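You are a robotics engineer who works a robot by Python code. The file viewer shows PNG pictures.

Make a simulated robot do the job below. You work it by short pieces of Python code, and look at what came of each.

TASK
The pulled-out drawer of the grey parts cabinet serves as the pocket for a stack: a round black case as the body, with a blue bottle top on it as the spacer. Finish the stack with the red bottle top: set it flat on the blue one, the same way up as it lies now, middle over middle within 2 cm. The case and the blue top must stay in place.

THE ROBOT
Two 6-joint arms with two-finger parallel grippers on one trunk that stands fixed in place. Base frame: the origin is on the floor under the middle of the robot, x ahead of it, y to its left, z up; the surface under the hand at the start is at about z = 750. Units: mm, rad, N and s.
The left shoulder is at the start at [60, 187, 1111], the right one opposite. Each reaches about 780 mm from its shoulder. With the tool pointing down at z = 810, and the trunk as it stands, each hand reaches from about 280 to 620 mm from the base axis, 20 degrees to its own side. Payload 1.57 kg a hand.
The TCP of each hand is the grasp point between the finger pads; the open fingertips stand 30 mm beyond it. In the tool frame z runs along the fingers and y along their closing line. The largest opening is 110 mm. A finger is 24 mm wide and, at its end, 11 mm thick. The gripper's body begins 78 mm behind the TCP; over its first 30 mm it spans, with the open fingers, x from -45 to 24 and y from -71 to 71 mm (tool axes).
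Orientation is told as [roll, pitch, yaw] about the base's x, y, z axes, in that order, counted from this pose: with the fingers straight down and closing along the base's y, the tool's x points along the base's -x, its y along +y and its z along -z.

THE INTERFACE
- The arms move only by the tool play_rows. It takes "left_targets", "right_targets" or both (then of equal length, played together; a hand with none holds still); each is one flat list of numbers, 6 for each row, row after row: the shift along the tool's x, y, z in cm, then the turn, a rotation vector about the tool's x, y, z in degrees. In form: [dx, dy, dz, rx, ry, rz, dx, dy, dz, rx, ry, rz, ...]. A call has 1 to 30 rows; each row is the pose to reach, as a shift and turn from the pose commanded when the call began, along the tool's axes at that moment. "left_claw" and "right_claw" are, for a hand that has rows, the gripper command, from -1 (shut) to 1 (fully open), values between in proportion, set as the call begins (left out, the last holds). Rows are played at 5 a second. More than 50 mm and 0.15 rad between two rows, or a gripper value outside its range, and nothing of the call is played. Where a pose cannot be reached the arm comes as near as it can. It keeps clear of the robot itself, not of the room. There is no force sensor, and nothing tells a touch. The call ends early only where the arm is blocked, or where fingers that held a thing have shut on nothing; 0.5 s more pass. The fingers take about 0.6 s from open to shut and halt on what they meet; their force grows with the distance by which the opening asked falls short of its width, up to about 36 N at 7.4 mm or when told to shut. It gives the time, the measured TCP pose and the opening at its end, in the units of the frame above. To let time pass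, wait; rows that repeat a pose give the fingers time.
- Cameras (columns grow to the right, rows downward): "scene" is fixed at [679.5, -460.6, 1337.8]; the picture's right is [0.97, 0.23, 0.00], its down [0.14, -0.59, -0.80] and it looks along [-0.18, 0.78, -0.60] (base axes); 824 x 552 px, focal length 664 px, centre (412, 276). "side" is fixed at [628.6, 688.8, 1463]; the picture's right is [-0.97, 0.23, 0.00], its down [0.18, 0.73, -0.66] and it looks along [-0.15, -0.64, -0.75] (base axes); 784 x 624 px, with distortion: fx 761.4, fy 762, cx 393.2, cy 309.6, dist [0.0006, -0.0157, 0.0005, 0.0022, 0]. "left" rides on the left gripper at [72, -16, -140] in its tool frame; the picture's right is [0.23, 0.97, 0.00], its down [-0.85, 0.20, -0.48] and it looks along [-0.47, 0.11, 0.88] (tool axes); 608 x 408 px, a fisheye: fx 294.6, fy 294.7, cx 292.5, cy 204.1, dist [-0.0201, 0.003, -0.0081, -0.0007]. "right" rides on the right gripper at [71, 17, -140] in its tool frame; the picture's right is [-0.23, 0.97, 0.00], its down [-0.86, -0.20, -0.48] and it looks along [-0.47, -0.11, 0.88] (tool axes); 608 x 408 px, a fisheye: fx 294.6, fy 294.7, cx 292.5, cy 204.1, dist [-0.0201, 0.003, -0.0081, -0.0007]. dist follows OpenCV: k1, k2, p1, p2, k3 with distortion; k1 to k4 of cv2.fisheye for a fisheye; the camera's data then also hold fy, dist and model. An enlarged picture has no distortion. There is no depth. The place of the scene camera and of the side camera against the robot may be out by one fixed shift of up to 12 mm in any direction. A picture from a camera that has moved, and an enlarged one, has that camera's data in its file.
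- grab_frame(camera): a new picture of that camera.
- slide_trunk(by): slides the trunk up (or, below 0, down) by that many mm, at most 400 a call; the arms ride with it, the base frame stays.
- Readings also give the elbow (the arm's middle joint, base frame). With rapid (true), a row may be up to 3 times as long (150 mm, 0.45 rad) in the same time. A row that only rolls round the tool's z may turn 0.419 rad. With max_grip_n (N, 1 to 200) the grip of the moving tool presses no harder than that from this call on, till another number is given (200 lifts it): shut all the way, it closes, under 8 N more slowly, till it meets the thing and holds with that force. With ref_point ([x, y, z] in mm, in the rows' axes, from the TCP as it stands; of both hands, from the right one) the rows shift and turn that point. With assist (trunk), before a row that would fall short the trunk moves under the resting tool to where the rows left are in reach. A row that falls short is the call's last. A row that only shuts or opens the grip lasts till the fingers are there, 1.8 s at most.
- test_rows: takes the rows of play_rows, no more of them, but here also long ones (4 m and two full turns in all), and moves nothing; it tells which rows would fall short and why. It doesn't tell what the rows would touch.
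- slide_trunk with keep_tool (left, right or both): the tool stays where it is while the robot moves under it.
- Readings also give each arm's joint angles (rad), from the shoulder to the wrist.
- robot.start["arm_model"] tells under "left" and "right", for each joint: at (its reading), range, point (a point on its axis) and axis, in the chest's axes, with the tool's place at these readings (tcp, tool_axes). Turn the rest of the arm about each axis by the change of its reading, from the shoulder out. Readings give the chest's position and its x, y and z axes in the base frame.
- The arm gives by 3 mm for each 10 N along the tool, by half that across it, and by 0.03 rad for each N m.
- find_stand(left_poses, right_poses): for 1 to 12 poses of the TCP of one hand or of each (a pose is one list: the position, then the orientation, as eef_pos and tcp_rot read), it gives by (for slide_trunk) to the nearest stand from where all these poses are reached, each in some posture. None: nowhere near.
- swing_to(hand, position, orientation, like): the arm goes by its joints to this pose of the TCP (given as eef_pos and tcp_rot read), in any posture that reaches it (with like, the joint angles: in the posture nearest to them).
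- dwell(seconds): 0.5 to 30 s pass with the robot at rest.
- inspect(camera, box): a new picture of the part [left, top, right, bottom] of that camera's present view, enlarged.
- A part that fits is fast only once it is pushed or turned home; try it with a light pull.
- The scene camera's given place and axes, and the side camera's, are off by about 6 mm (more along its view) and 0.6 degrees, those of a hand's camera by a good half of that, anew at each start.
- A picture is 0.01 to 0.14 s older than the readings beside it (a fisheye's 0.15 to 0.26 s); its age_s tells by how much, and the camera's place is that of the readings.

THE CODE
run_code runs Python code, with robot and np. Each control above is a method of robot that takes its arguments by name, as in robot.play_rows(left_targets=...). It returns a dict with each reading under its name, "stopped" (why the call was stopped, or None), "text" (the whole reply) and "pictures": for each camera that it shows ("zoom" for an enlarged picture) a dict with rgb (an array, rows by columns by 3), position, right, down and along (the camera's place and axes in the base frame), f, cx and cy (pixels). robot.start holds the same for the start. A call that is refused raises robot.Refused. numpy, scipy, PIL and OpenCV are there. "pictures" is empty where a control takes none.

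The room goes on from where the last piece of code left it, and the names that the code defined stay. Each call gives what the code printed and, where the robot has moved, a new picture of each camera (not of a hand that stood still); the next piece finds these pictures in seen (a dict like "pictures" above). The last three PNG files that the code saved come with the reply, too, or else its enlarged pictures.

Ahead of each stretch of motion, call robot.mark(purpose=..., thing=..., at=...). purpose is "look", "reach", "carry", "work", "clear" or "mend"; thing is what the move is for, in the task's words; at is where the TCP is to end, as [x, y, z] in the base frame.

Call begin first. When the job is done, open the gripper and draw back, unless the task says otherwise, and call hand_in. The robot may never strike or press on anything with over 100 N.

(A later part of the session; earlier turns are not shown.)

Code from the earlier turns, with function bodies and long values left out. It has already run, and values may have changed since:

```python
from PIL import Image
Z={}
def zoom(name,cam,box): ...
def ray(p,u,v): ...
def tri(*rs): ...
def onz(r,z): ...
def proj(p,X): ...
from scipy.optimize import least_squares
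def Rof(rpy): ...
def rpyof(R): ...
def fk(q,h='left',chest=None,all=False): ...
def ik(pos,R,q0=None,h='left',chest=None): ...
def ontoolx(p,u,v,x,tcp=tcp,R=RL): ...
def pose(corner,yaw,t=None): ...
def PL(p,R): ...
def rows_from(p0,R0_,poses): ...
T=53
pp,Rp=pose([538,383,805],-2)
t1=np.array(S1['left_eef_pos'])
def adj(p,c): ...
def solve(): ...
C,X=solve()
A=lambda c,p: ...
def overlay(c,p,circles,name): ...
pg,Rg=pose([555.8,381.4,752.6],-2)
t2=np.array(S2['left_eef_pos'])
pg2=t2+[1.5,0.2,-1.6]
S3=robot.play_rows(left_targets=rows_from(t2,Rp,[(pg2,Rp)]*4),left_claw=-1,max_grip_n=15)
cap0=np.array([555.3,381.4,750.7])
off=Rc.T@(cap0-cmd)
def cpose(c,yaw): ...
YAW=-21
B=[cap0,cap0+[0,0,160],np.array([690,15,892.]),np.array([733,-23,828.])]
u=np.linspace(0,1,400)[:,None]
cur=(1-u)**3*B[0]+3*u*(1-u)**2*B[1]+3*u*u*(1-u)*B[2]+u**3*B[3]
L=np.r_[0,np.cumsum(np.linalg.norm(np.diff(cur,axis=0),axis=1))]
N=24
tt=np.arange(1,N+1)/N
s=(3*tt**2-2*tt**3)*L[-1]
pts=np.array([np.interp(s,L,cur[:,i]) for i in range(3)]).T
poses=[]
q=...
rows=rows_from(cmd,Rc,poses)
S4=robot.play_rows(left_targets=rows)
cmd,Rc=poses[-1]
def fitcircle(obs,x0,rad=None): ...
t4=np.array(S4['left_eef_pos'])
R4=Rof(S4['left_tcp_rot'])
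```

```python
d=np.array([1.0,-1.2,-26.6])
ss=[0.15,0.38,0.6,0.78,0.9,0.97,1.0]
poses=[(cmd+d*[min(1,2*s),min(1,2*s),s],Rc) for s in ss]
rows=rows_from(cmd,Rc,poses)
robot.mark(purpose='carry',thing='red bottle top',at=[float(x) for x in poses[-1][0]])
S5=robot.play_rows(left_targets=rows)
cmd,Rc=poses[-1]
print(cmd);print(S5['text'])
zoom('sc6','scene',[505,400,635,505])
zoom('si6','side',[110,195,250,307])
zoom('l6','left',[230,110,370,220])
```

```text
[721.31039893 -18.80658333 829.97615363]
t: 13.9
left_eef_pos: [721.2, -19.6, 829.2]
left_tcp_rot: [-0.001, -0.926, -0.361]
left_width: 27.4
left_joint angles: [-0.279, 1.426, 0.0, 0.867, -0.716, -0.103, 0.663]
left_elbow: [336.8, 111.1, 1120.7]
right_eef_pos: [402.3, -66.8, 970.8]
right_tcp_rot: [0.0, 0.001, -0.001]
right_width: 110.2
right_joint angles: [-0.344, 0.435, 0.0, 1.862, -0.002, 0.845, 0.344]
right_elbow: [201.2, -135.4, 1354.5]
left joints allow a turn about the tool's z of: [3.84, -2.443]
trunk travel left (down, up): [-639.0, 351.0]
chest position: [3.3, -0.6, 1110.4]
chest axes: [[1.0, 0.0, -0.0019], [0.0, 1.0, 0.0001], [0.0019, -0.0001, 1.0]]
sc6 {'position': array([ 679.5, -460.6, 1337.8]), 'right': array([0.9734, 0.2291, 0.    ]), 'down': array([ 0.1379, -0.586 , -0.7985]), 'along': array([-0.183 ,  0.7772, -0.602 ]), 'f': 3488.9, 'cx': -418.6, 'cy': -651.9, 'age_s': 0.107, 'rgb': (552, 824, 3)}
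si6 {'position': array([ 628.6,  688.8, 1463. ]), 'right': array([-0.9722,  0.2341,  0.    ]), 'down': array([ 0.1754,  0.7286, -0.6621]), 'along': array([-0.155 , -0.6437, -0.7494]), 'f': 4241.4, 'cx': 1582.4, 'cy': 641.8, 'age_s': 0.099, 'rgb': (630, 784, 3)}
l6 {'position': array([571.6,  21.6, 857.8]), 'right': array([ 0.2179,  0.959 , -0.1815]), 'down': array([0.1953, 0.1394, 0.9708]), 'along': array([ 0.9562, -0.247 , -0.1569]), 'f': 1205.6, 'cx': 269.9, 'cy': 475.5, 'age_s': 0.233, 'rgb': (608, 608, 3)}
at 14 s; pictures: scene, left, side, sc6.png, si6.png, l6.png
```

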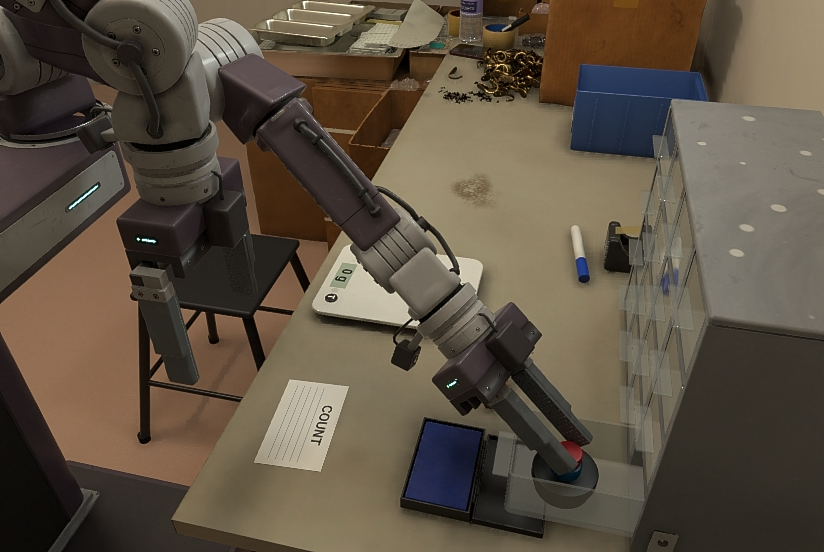

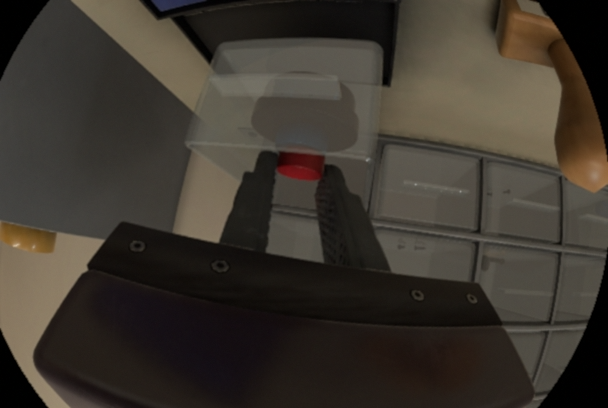

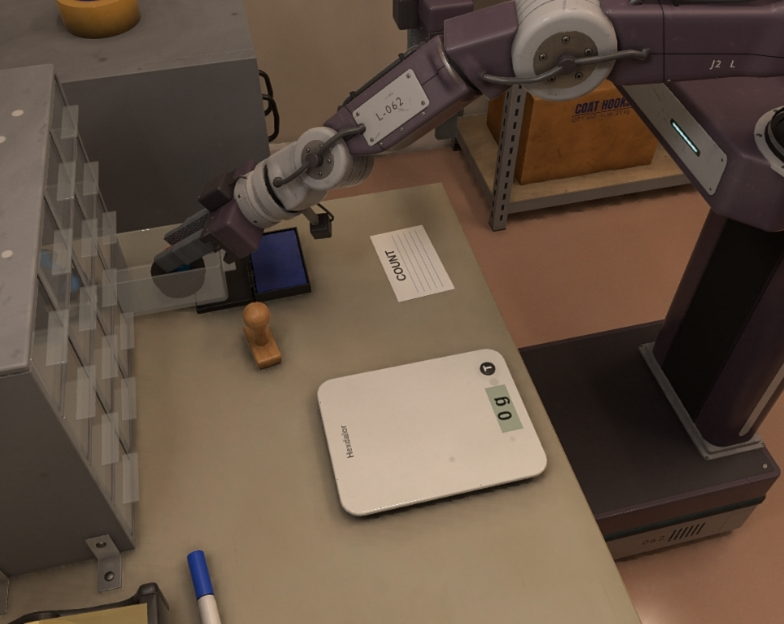

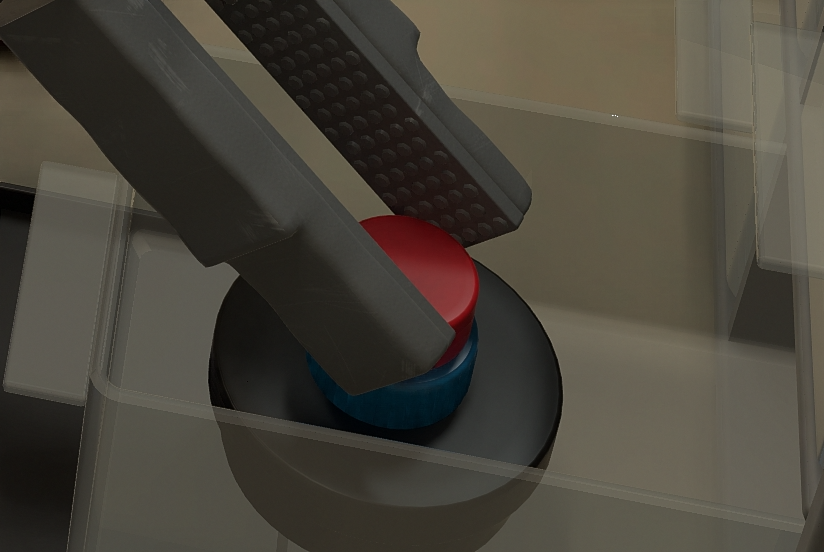

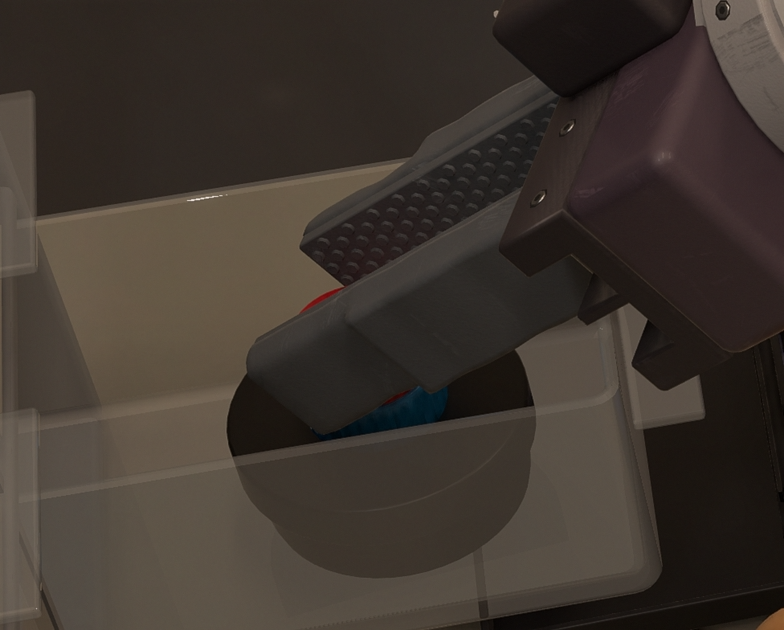

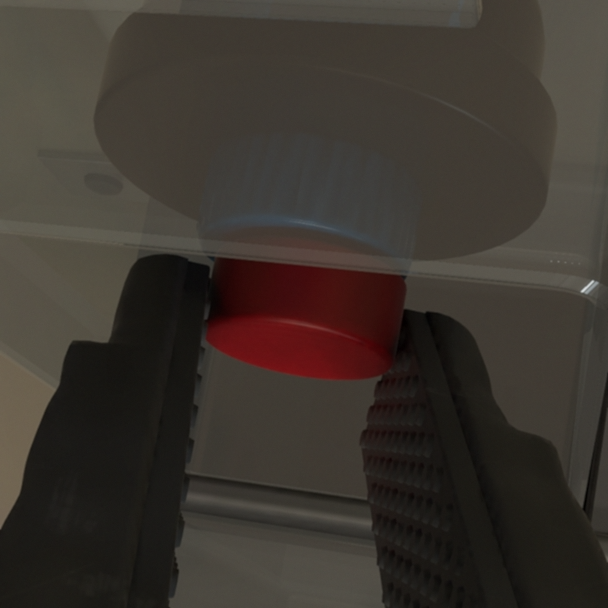

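```python
print('red',fitcircle([('scene','sc6',[(398,214),(479,285),(455,234),(360,222),(460,321)]),('left','l6',[(207,335),(394,362),(300,321),(322,379),(250,364),(360,336)]),('side','si6',[(303,312),(340,288),(318,296)])],[733,-23,813,13.8]))
print(tri(ray(A('scene','sc6'),518,230),ray(A('left','l6'),361,440)))
im=Z['l6']['rgb'][170:330,180:440].astype(float);im=np.clip((im-45)*5,0,255).astype(np.uint8)
Image.fromarray(im).resize((1040,640),Image.BICUBIC).save('gap.png')
zoom('sc7','scene',[548,438,596,486])
im=Z['sc7']['rgb'].astype(float);Image.fromarray(np.clip(im*2,0,255).astype(np.uint8)).save('sc7.png')
```

```text
red (array([734.2, -22.5, 813.5,  13.8]), 1.71)
(array([753.2, -15. , 821.5]), [0.7, 0.7])
sc7 {'position': array([ 679.5, -460.6, 1337.8]), 'right': array([0.9734, 0.2291, 0.    ]), 'down': array([ 0.1379, -0.586 , -0.7985]), 'along': array([-0.183 ,  0.7772, -0.602 ]), 'f': 7632.0, 'cx': -1428.0, 'cy': -1863.0, 'age_s': 0.107, 'rgb': (552, 824, 3)}
at 14 s; pictures: gap.png, sc7.png
```

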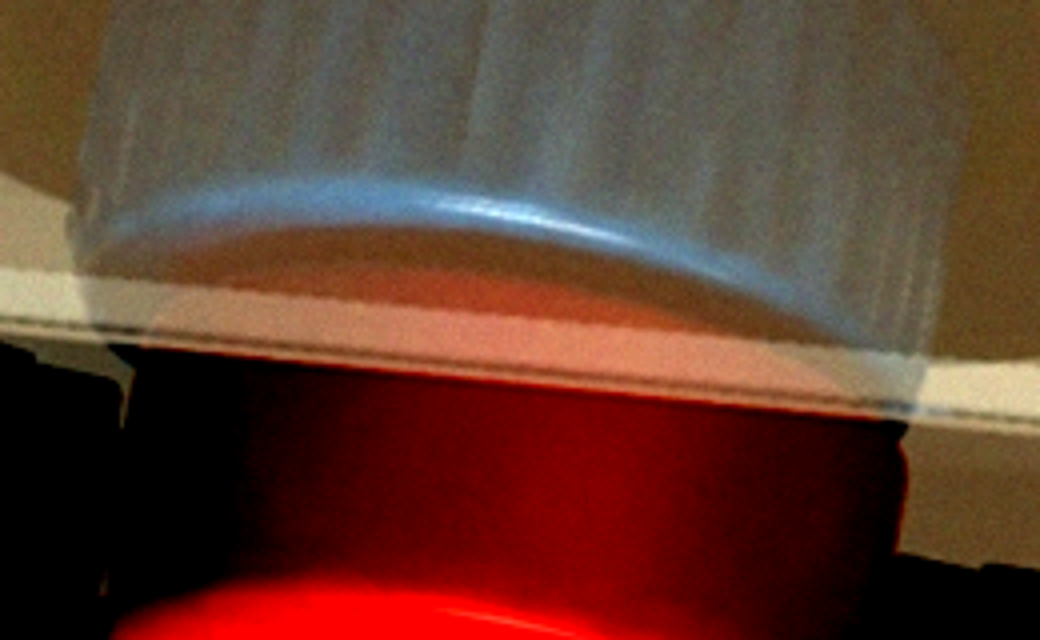

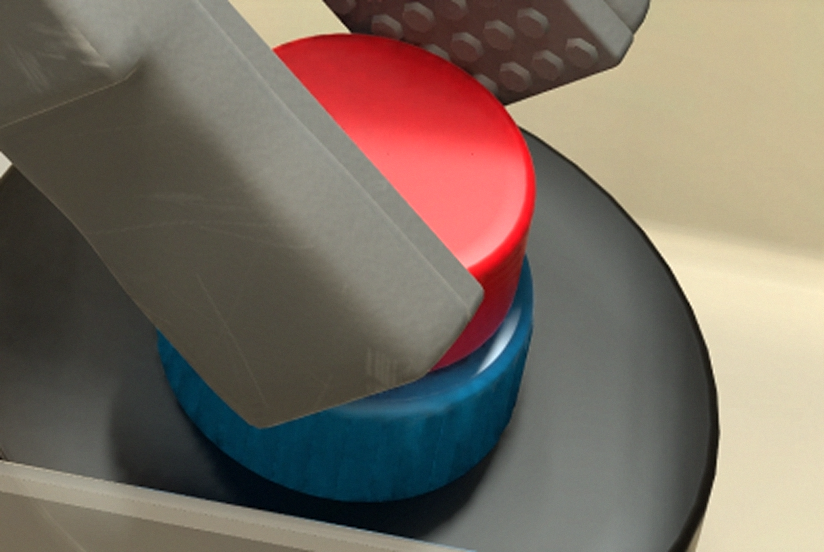

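```python
p=cmd+[-0.2,-0.8,-1.4]
robot.mark(purpose='carry',thing='red bottle top',at=[float(x) for x in p])
S6=robot.play_rows(left_targets=rows_from(cmd,Rc,[(p,Rc)]));cmd=p
print(S6['left_eef_pos'],S6['stopped'])
robot.mark(purpose='clear',thing='red bottle top',at=[float(x) for x in p])
S7=robot.play_rows(left_targets=[0.]*6,left_claw=36/55-1)
print(S7['text'])
zoom('sc8','scene',[505,400,635,505])
zoom('l8','left',[230,110,370,220])
```

```text
[722.3, -20.2, 829.2] None
t: 15.3
left_eef_pos: [720.1, -19.5, 828.6]
left_tcp_rot: [-0.001, -0.924, -0.362]
left_width: 36.1
left_joint angles: [-0.281, 1.429, 0.0, 0.867, -0.688, -0.103, 0.637]
left_elbow: [332.7, 109.6, 1118.7]
right_eef_pos: [402.3, -66.8, 970.8]
right_tcp_rot: [0.0, 0.001, -0.001]
right_width: 110.2
right_joint angles: [-0.344, 0.435, 0.0, 1.862, -0.002, 0.845, 0.344]
right_elbow: [201.2, -135.4, 1354.5]
left joints allow a turn about the tool's z of: [3.84, -2.443]
trunk travel left (down, up): [-639.0, 351.0]
chest position: [3.3, -0.5, 1110.4]
chest axes: [[1.0, 0.0, -0.0019], [0.0, 1.0, 0.0001], [0.0019, -0.0001, 1.0]]
sc8 {'position': array([ 679.5, -460.6, 1337.8]), 'right': array([0.9734, 0.2291, 0.    ]), 'down': array([ 0.1379, -0.586 , -0.7985]), 'along': array([-0.183 ,  0.7772, -0.602 ]), 'f': 3488.9, 'cx': -418.6, 'cy': -651.9, 'age_s': 0.101, 'rgb': (552, 824, 3)}
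l8 {'position': array([570.8,  20.6, 856.3]), 'right': array([ 0.2168,  0.9585, -0.1847]), 'down': array([0.1958, 0.1426, 0.9702]), 'along': array([ 0.9564, -0.2466, -0.1567]), 'f': 1205.6, 'cx': 269.9, 'cy': 475.5, 'age_s': 0.228, 'rgb': (608, 608, 3)}
at 15 s; pictures: scene, left, side, sc8.png, l8.png
```

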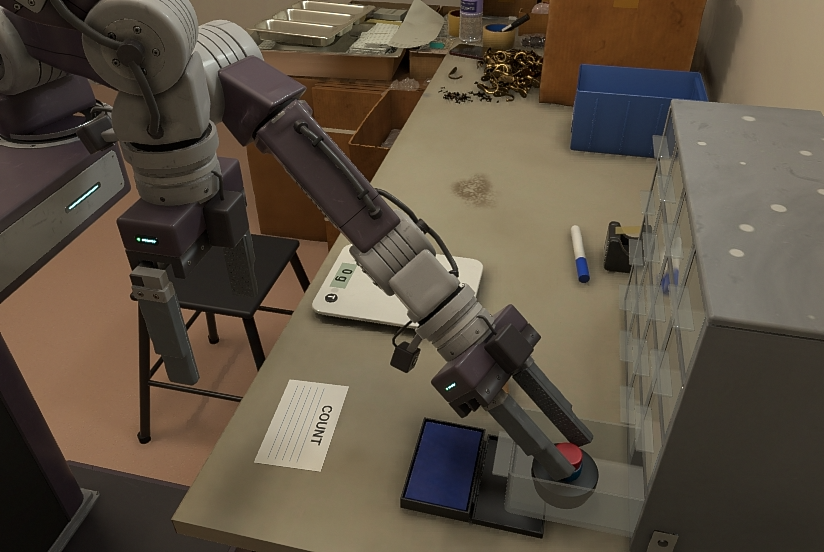

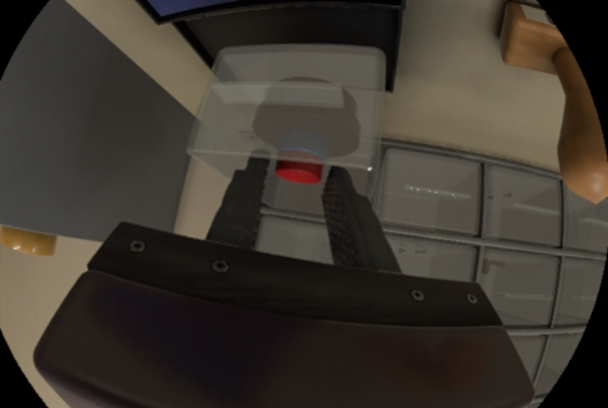

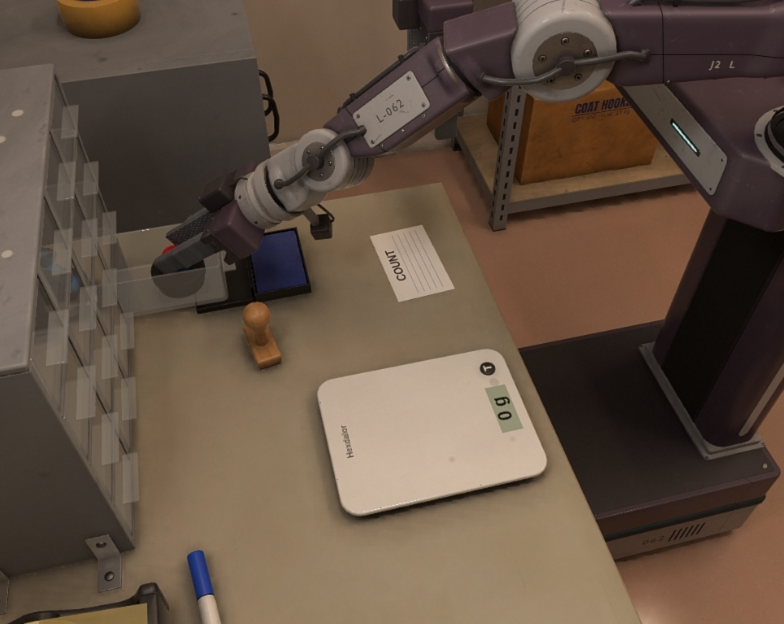

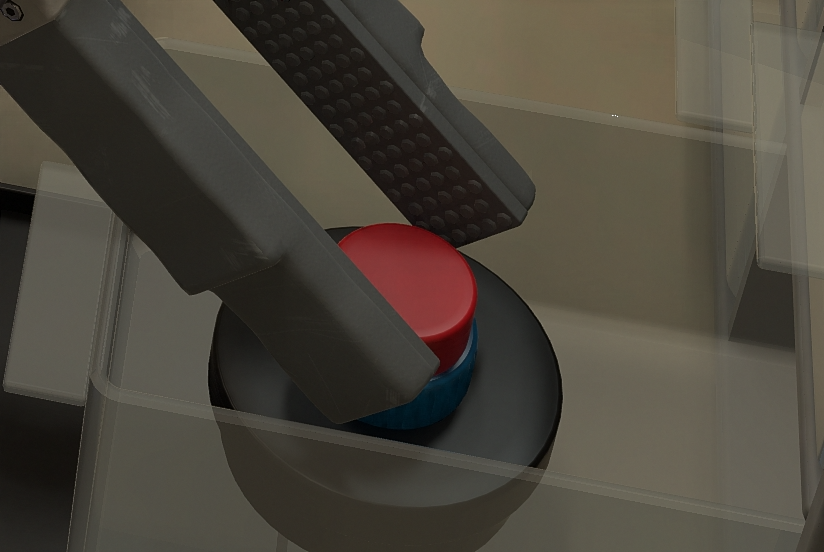

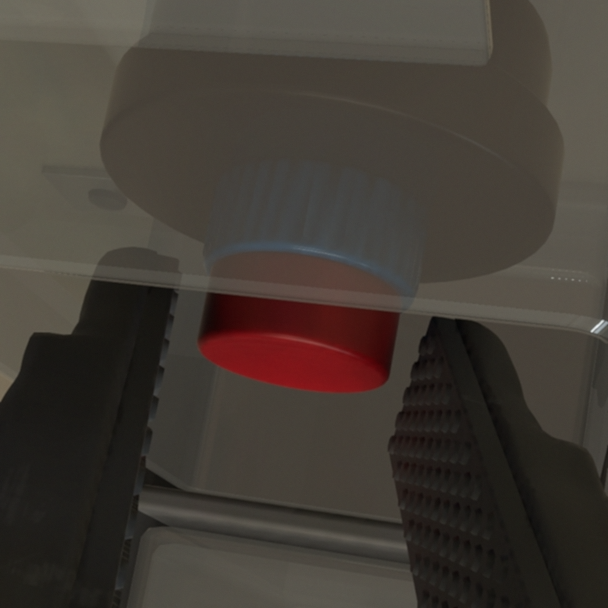

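```python
back=-np.array([np.cos(np.radians(YAW)),np.sin(np.radians(YAW)),0]);up=np.array([0,0,1.])
pa=[(cmd+back*b+up*h,Rc) for b,h in [(0.5,5),(3,16),(9,31),(20,48)]]
pb=[(cmd+back*b+up*h+[0,y,0],Rc) for b,h,y in [(36,63,2),(58,77,7),(80,88,13),(98,95,18),(108,98,20)]]
print(robot.test_rows(left_targets=rows_from(cmd,Rc,pa+pb))['text'])
robot.mark(purpose='clear',thing='red bottle top',at=[float(x) for x in pb[-1][0]])
r=robot.play_rows(left_targets=rows_from(cmd,Rc,pa));cmd=pa[-1][0]
if not r['stopped']:
    r=robot.play_rows(left_targets=rows_from(cmd,Rc,pb),left_claw=1);cmd=pb[-1][0]
print(r['text'])
zoom('sc9','scene',[480,390,660,550])
zoom('si9','side',[100,200,260,330])
```

```text
every row is in reach
t: 18.3
left_eef_pos: [618.0, 39.6, 926.2]
left_tcp_rot: [-0.003, -0.927, -0.36]
left_width: 109.8
left_joint angles: [-0.206, 0.833, 0.0, 1.812, -0.3, -0.442, 0.178]
left_elbow: [287.0, 140.6, 1279.5]
right_eef_pos: [402.5, -66.6, 970.7]
right_tcp_rot: [0.0, 0.001, -0.001]
right_width: 110.2
right_joint angles: [-0.344, 0.435, 0.0, 1.861, 0.0, 0.846, 0.344]
right_elbow: [201.2, -135.4, 1354.5]
left joints allow a turn about the tool's z of: [3.142, -2.793]
trunk travel left (down, up): [-639.0, 351.0]
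chest position: [3.1, -0.4, 1110.4]
chest axes: [[1.0, 0.0, -0.0017], [0.0, 1.0, 0.0], [0.0017, 0.0, 1.0]]
sc9 {'position': array([ 679.5, -460.6, 1337.8]), 'right': array([0.9734, 0.2291, 0.    ]), 'down': array([ 0.1379, -0.586 , -0.7985]), 'along': array([-0.183 ,  0.7772, -0.602 ]), 'f': 2289.6, 'cx': -133.1, 'cy': -393.3, 'age_s': 0.106, 'rgb': (552, 824, 3)}
si9 {'position': array([ 628.6,  688.8, 1463. ]), 'right': array([-0.9722,  0.2341,  0.    ]), 'down': array([ 0.1754,  0.7286, -0.6621]), 'along': array([-0.155 , -0.6437, -0.7494]), 'f': 3683.4, 'cx': 1426.0, 'cy': 531.0, 'age_s': 0.098, 'rgb': (630, 784, 3)}
at 18 s; pictures: scene, left, side, sc9.png, si9.png
```

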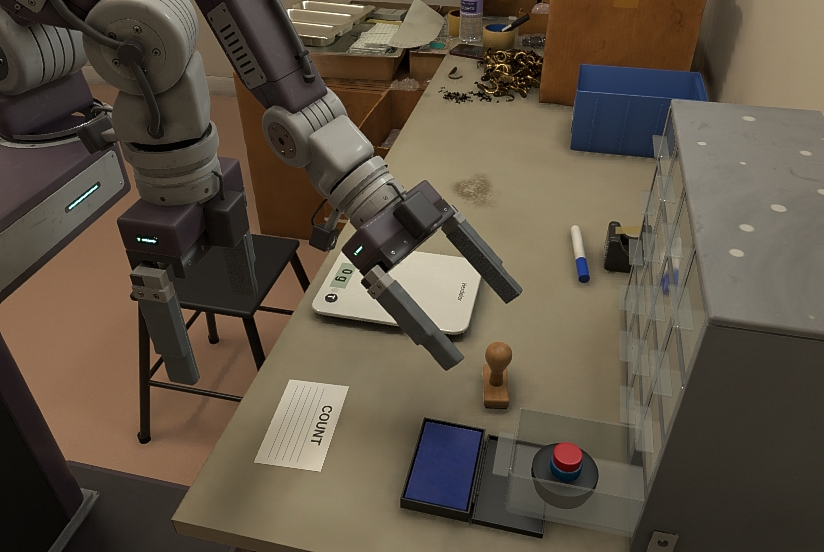

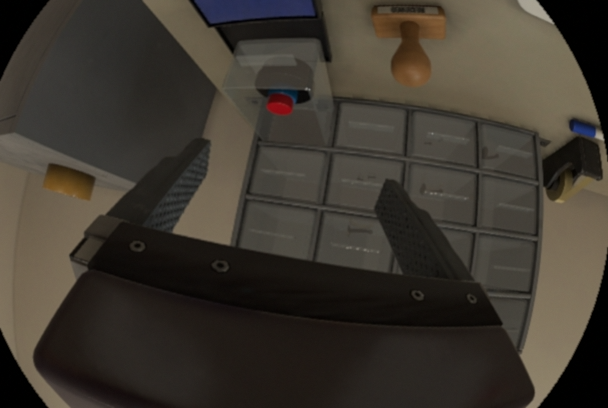

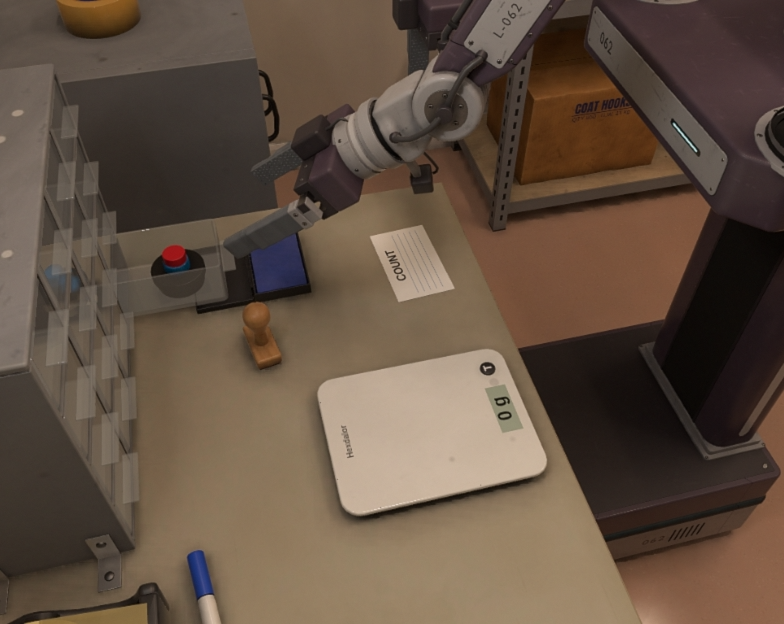

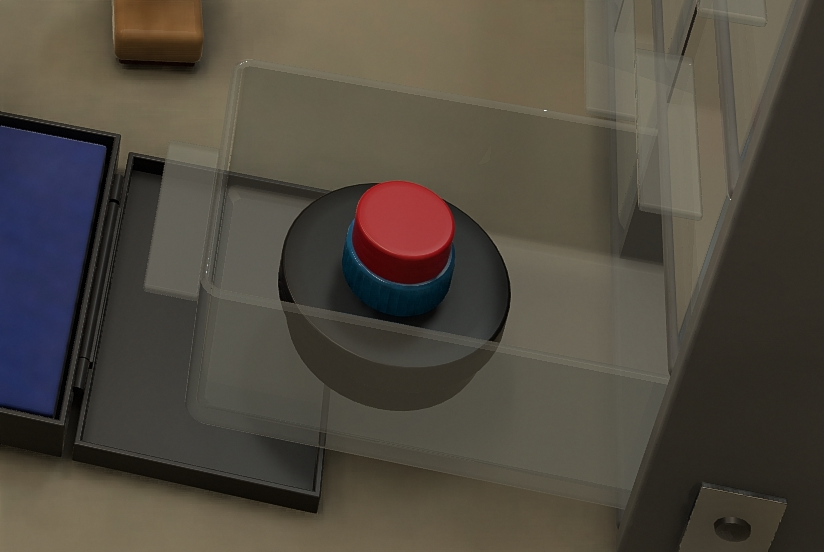

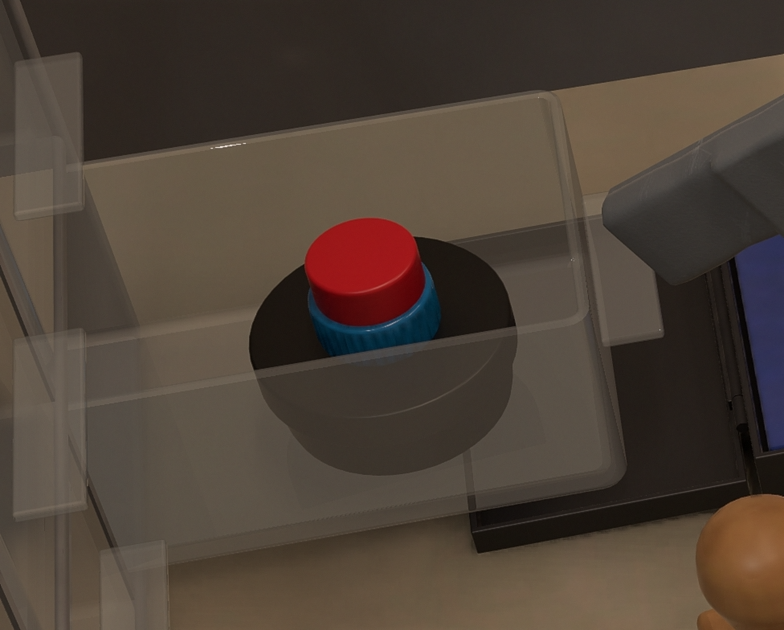

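```python
red=tri(ray(A('scene','sc9'),405,220),ray(A('side','si9'),361.5,257))
print(red,X['blue'].round(1),np.linalg.norm(red[0][:2]-X['blue'][:2]).round(1))
```

```text
(array([734. , -24. , 812.5]), [0.3, 0.3]) [734.2 -23.7 800.8] 0.4
at 18 s; pictures: none, as the robot has not moved
```

Request:
hand_in()

```text
Handed in.
```

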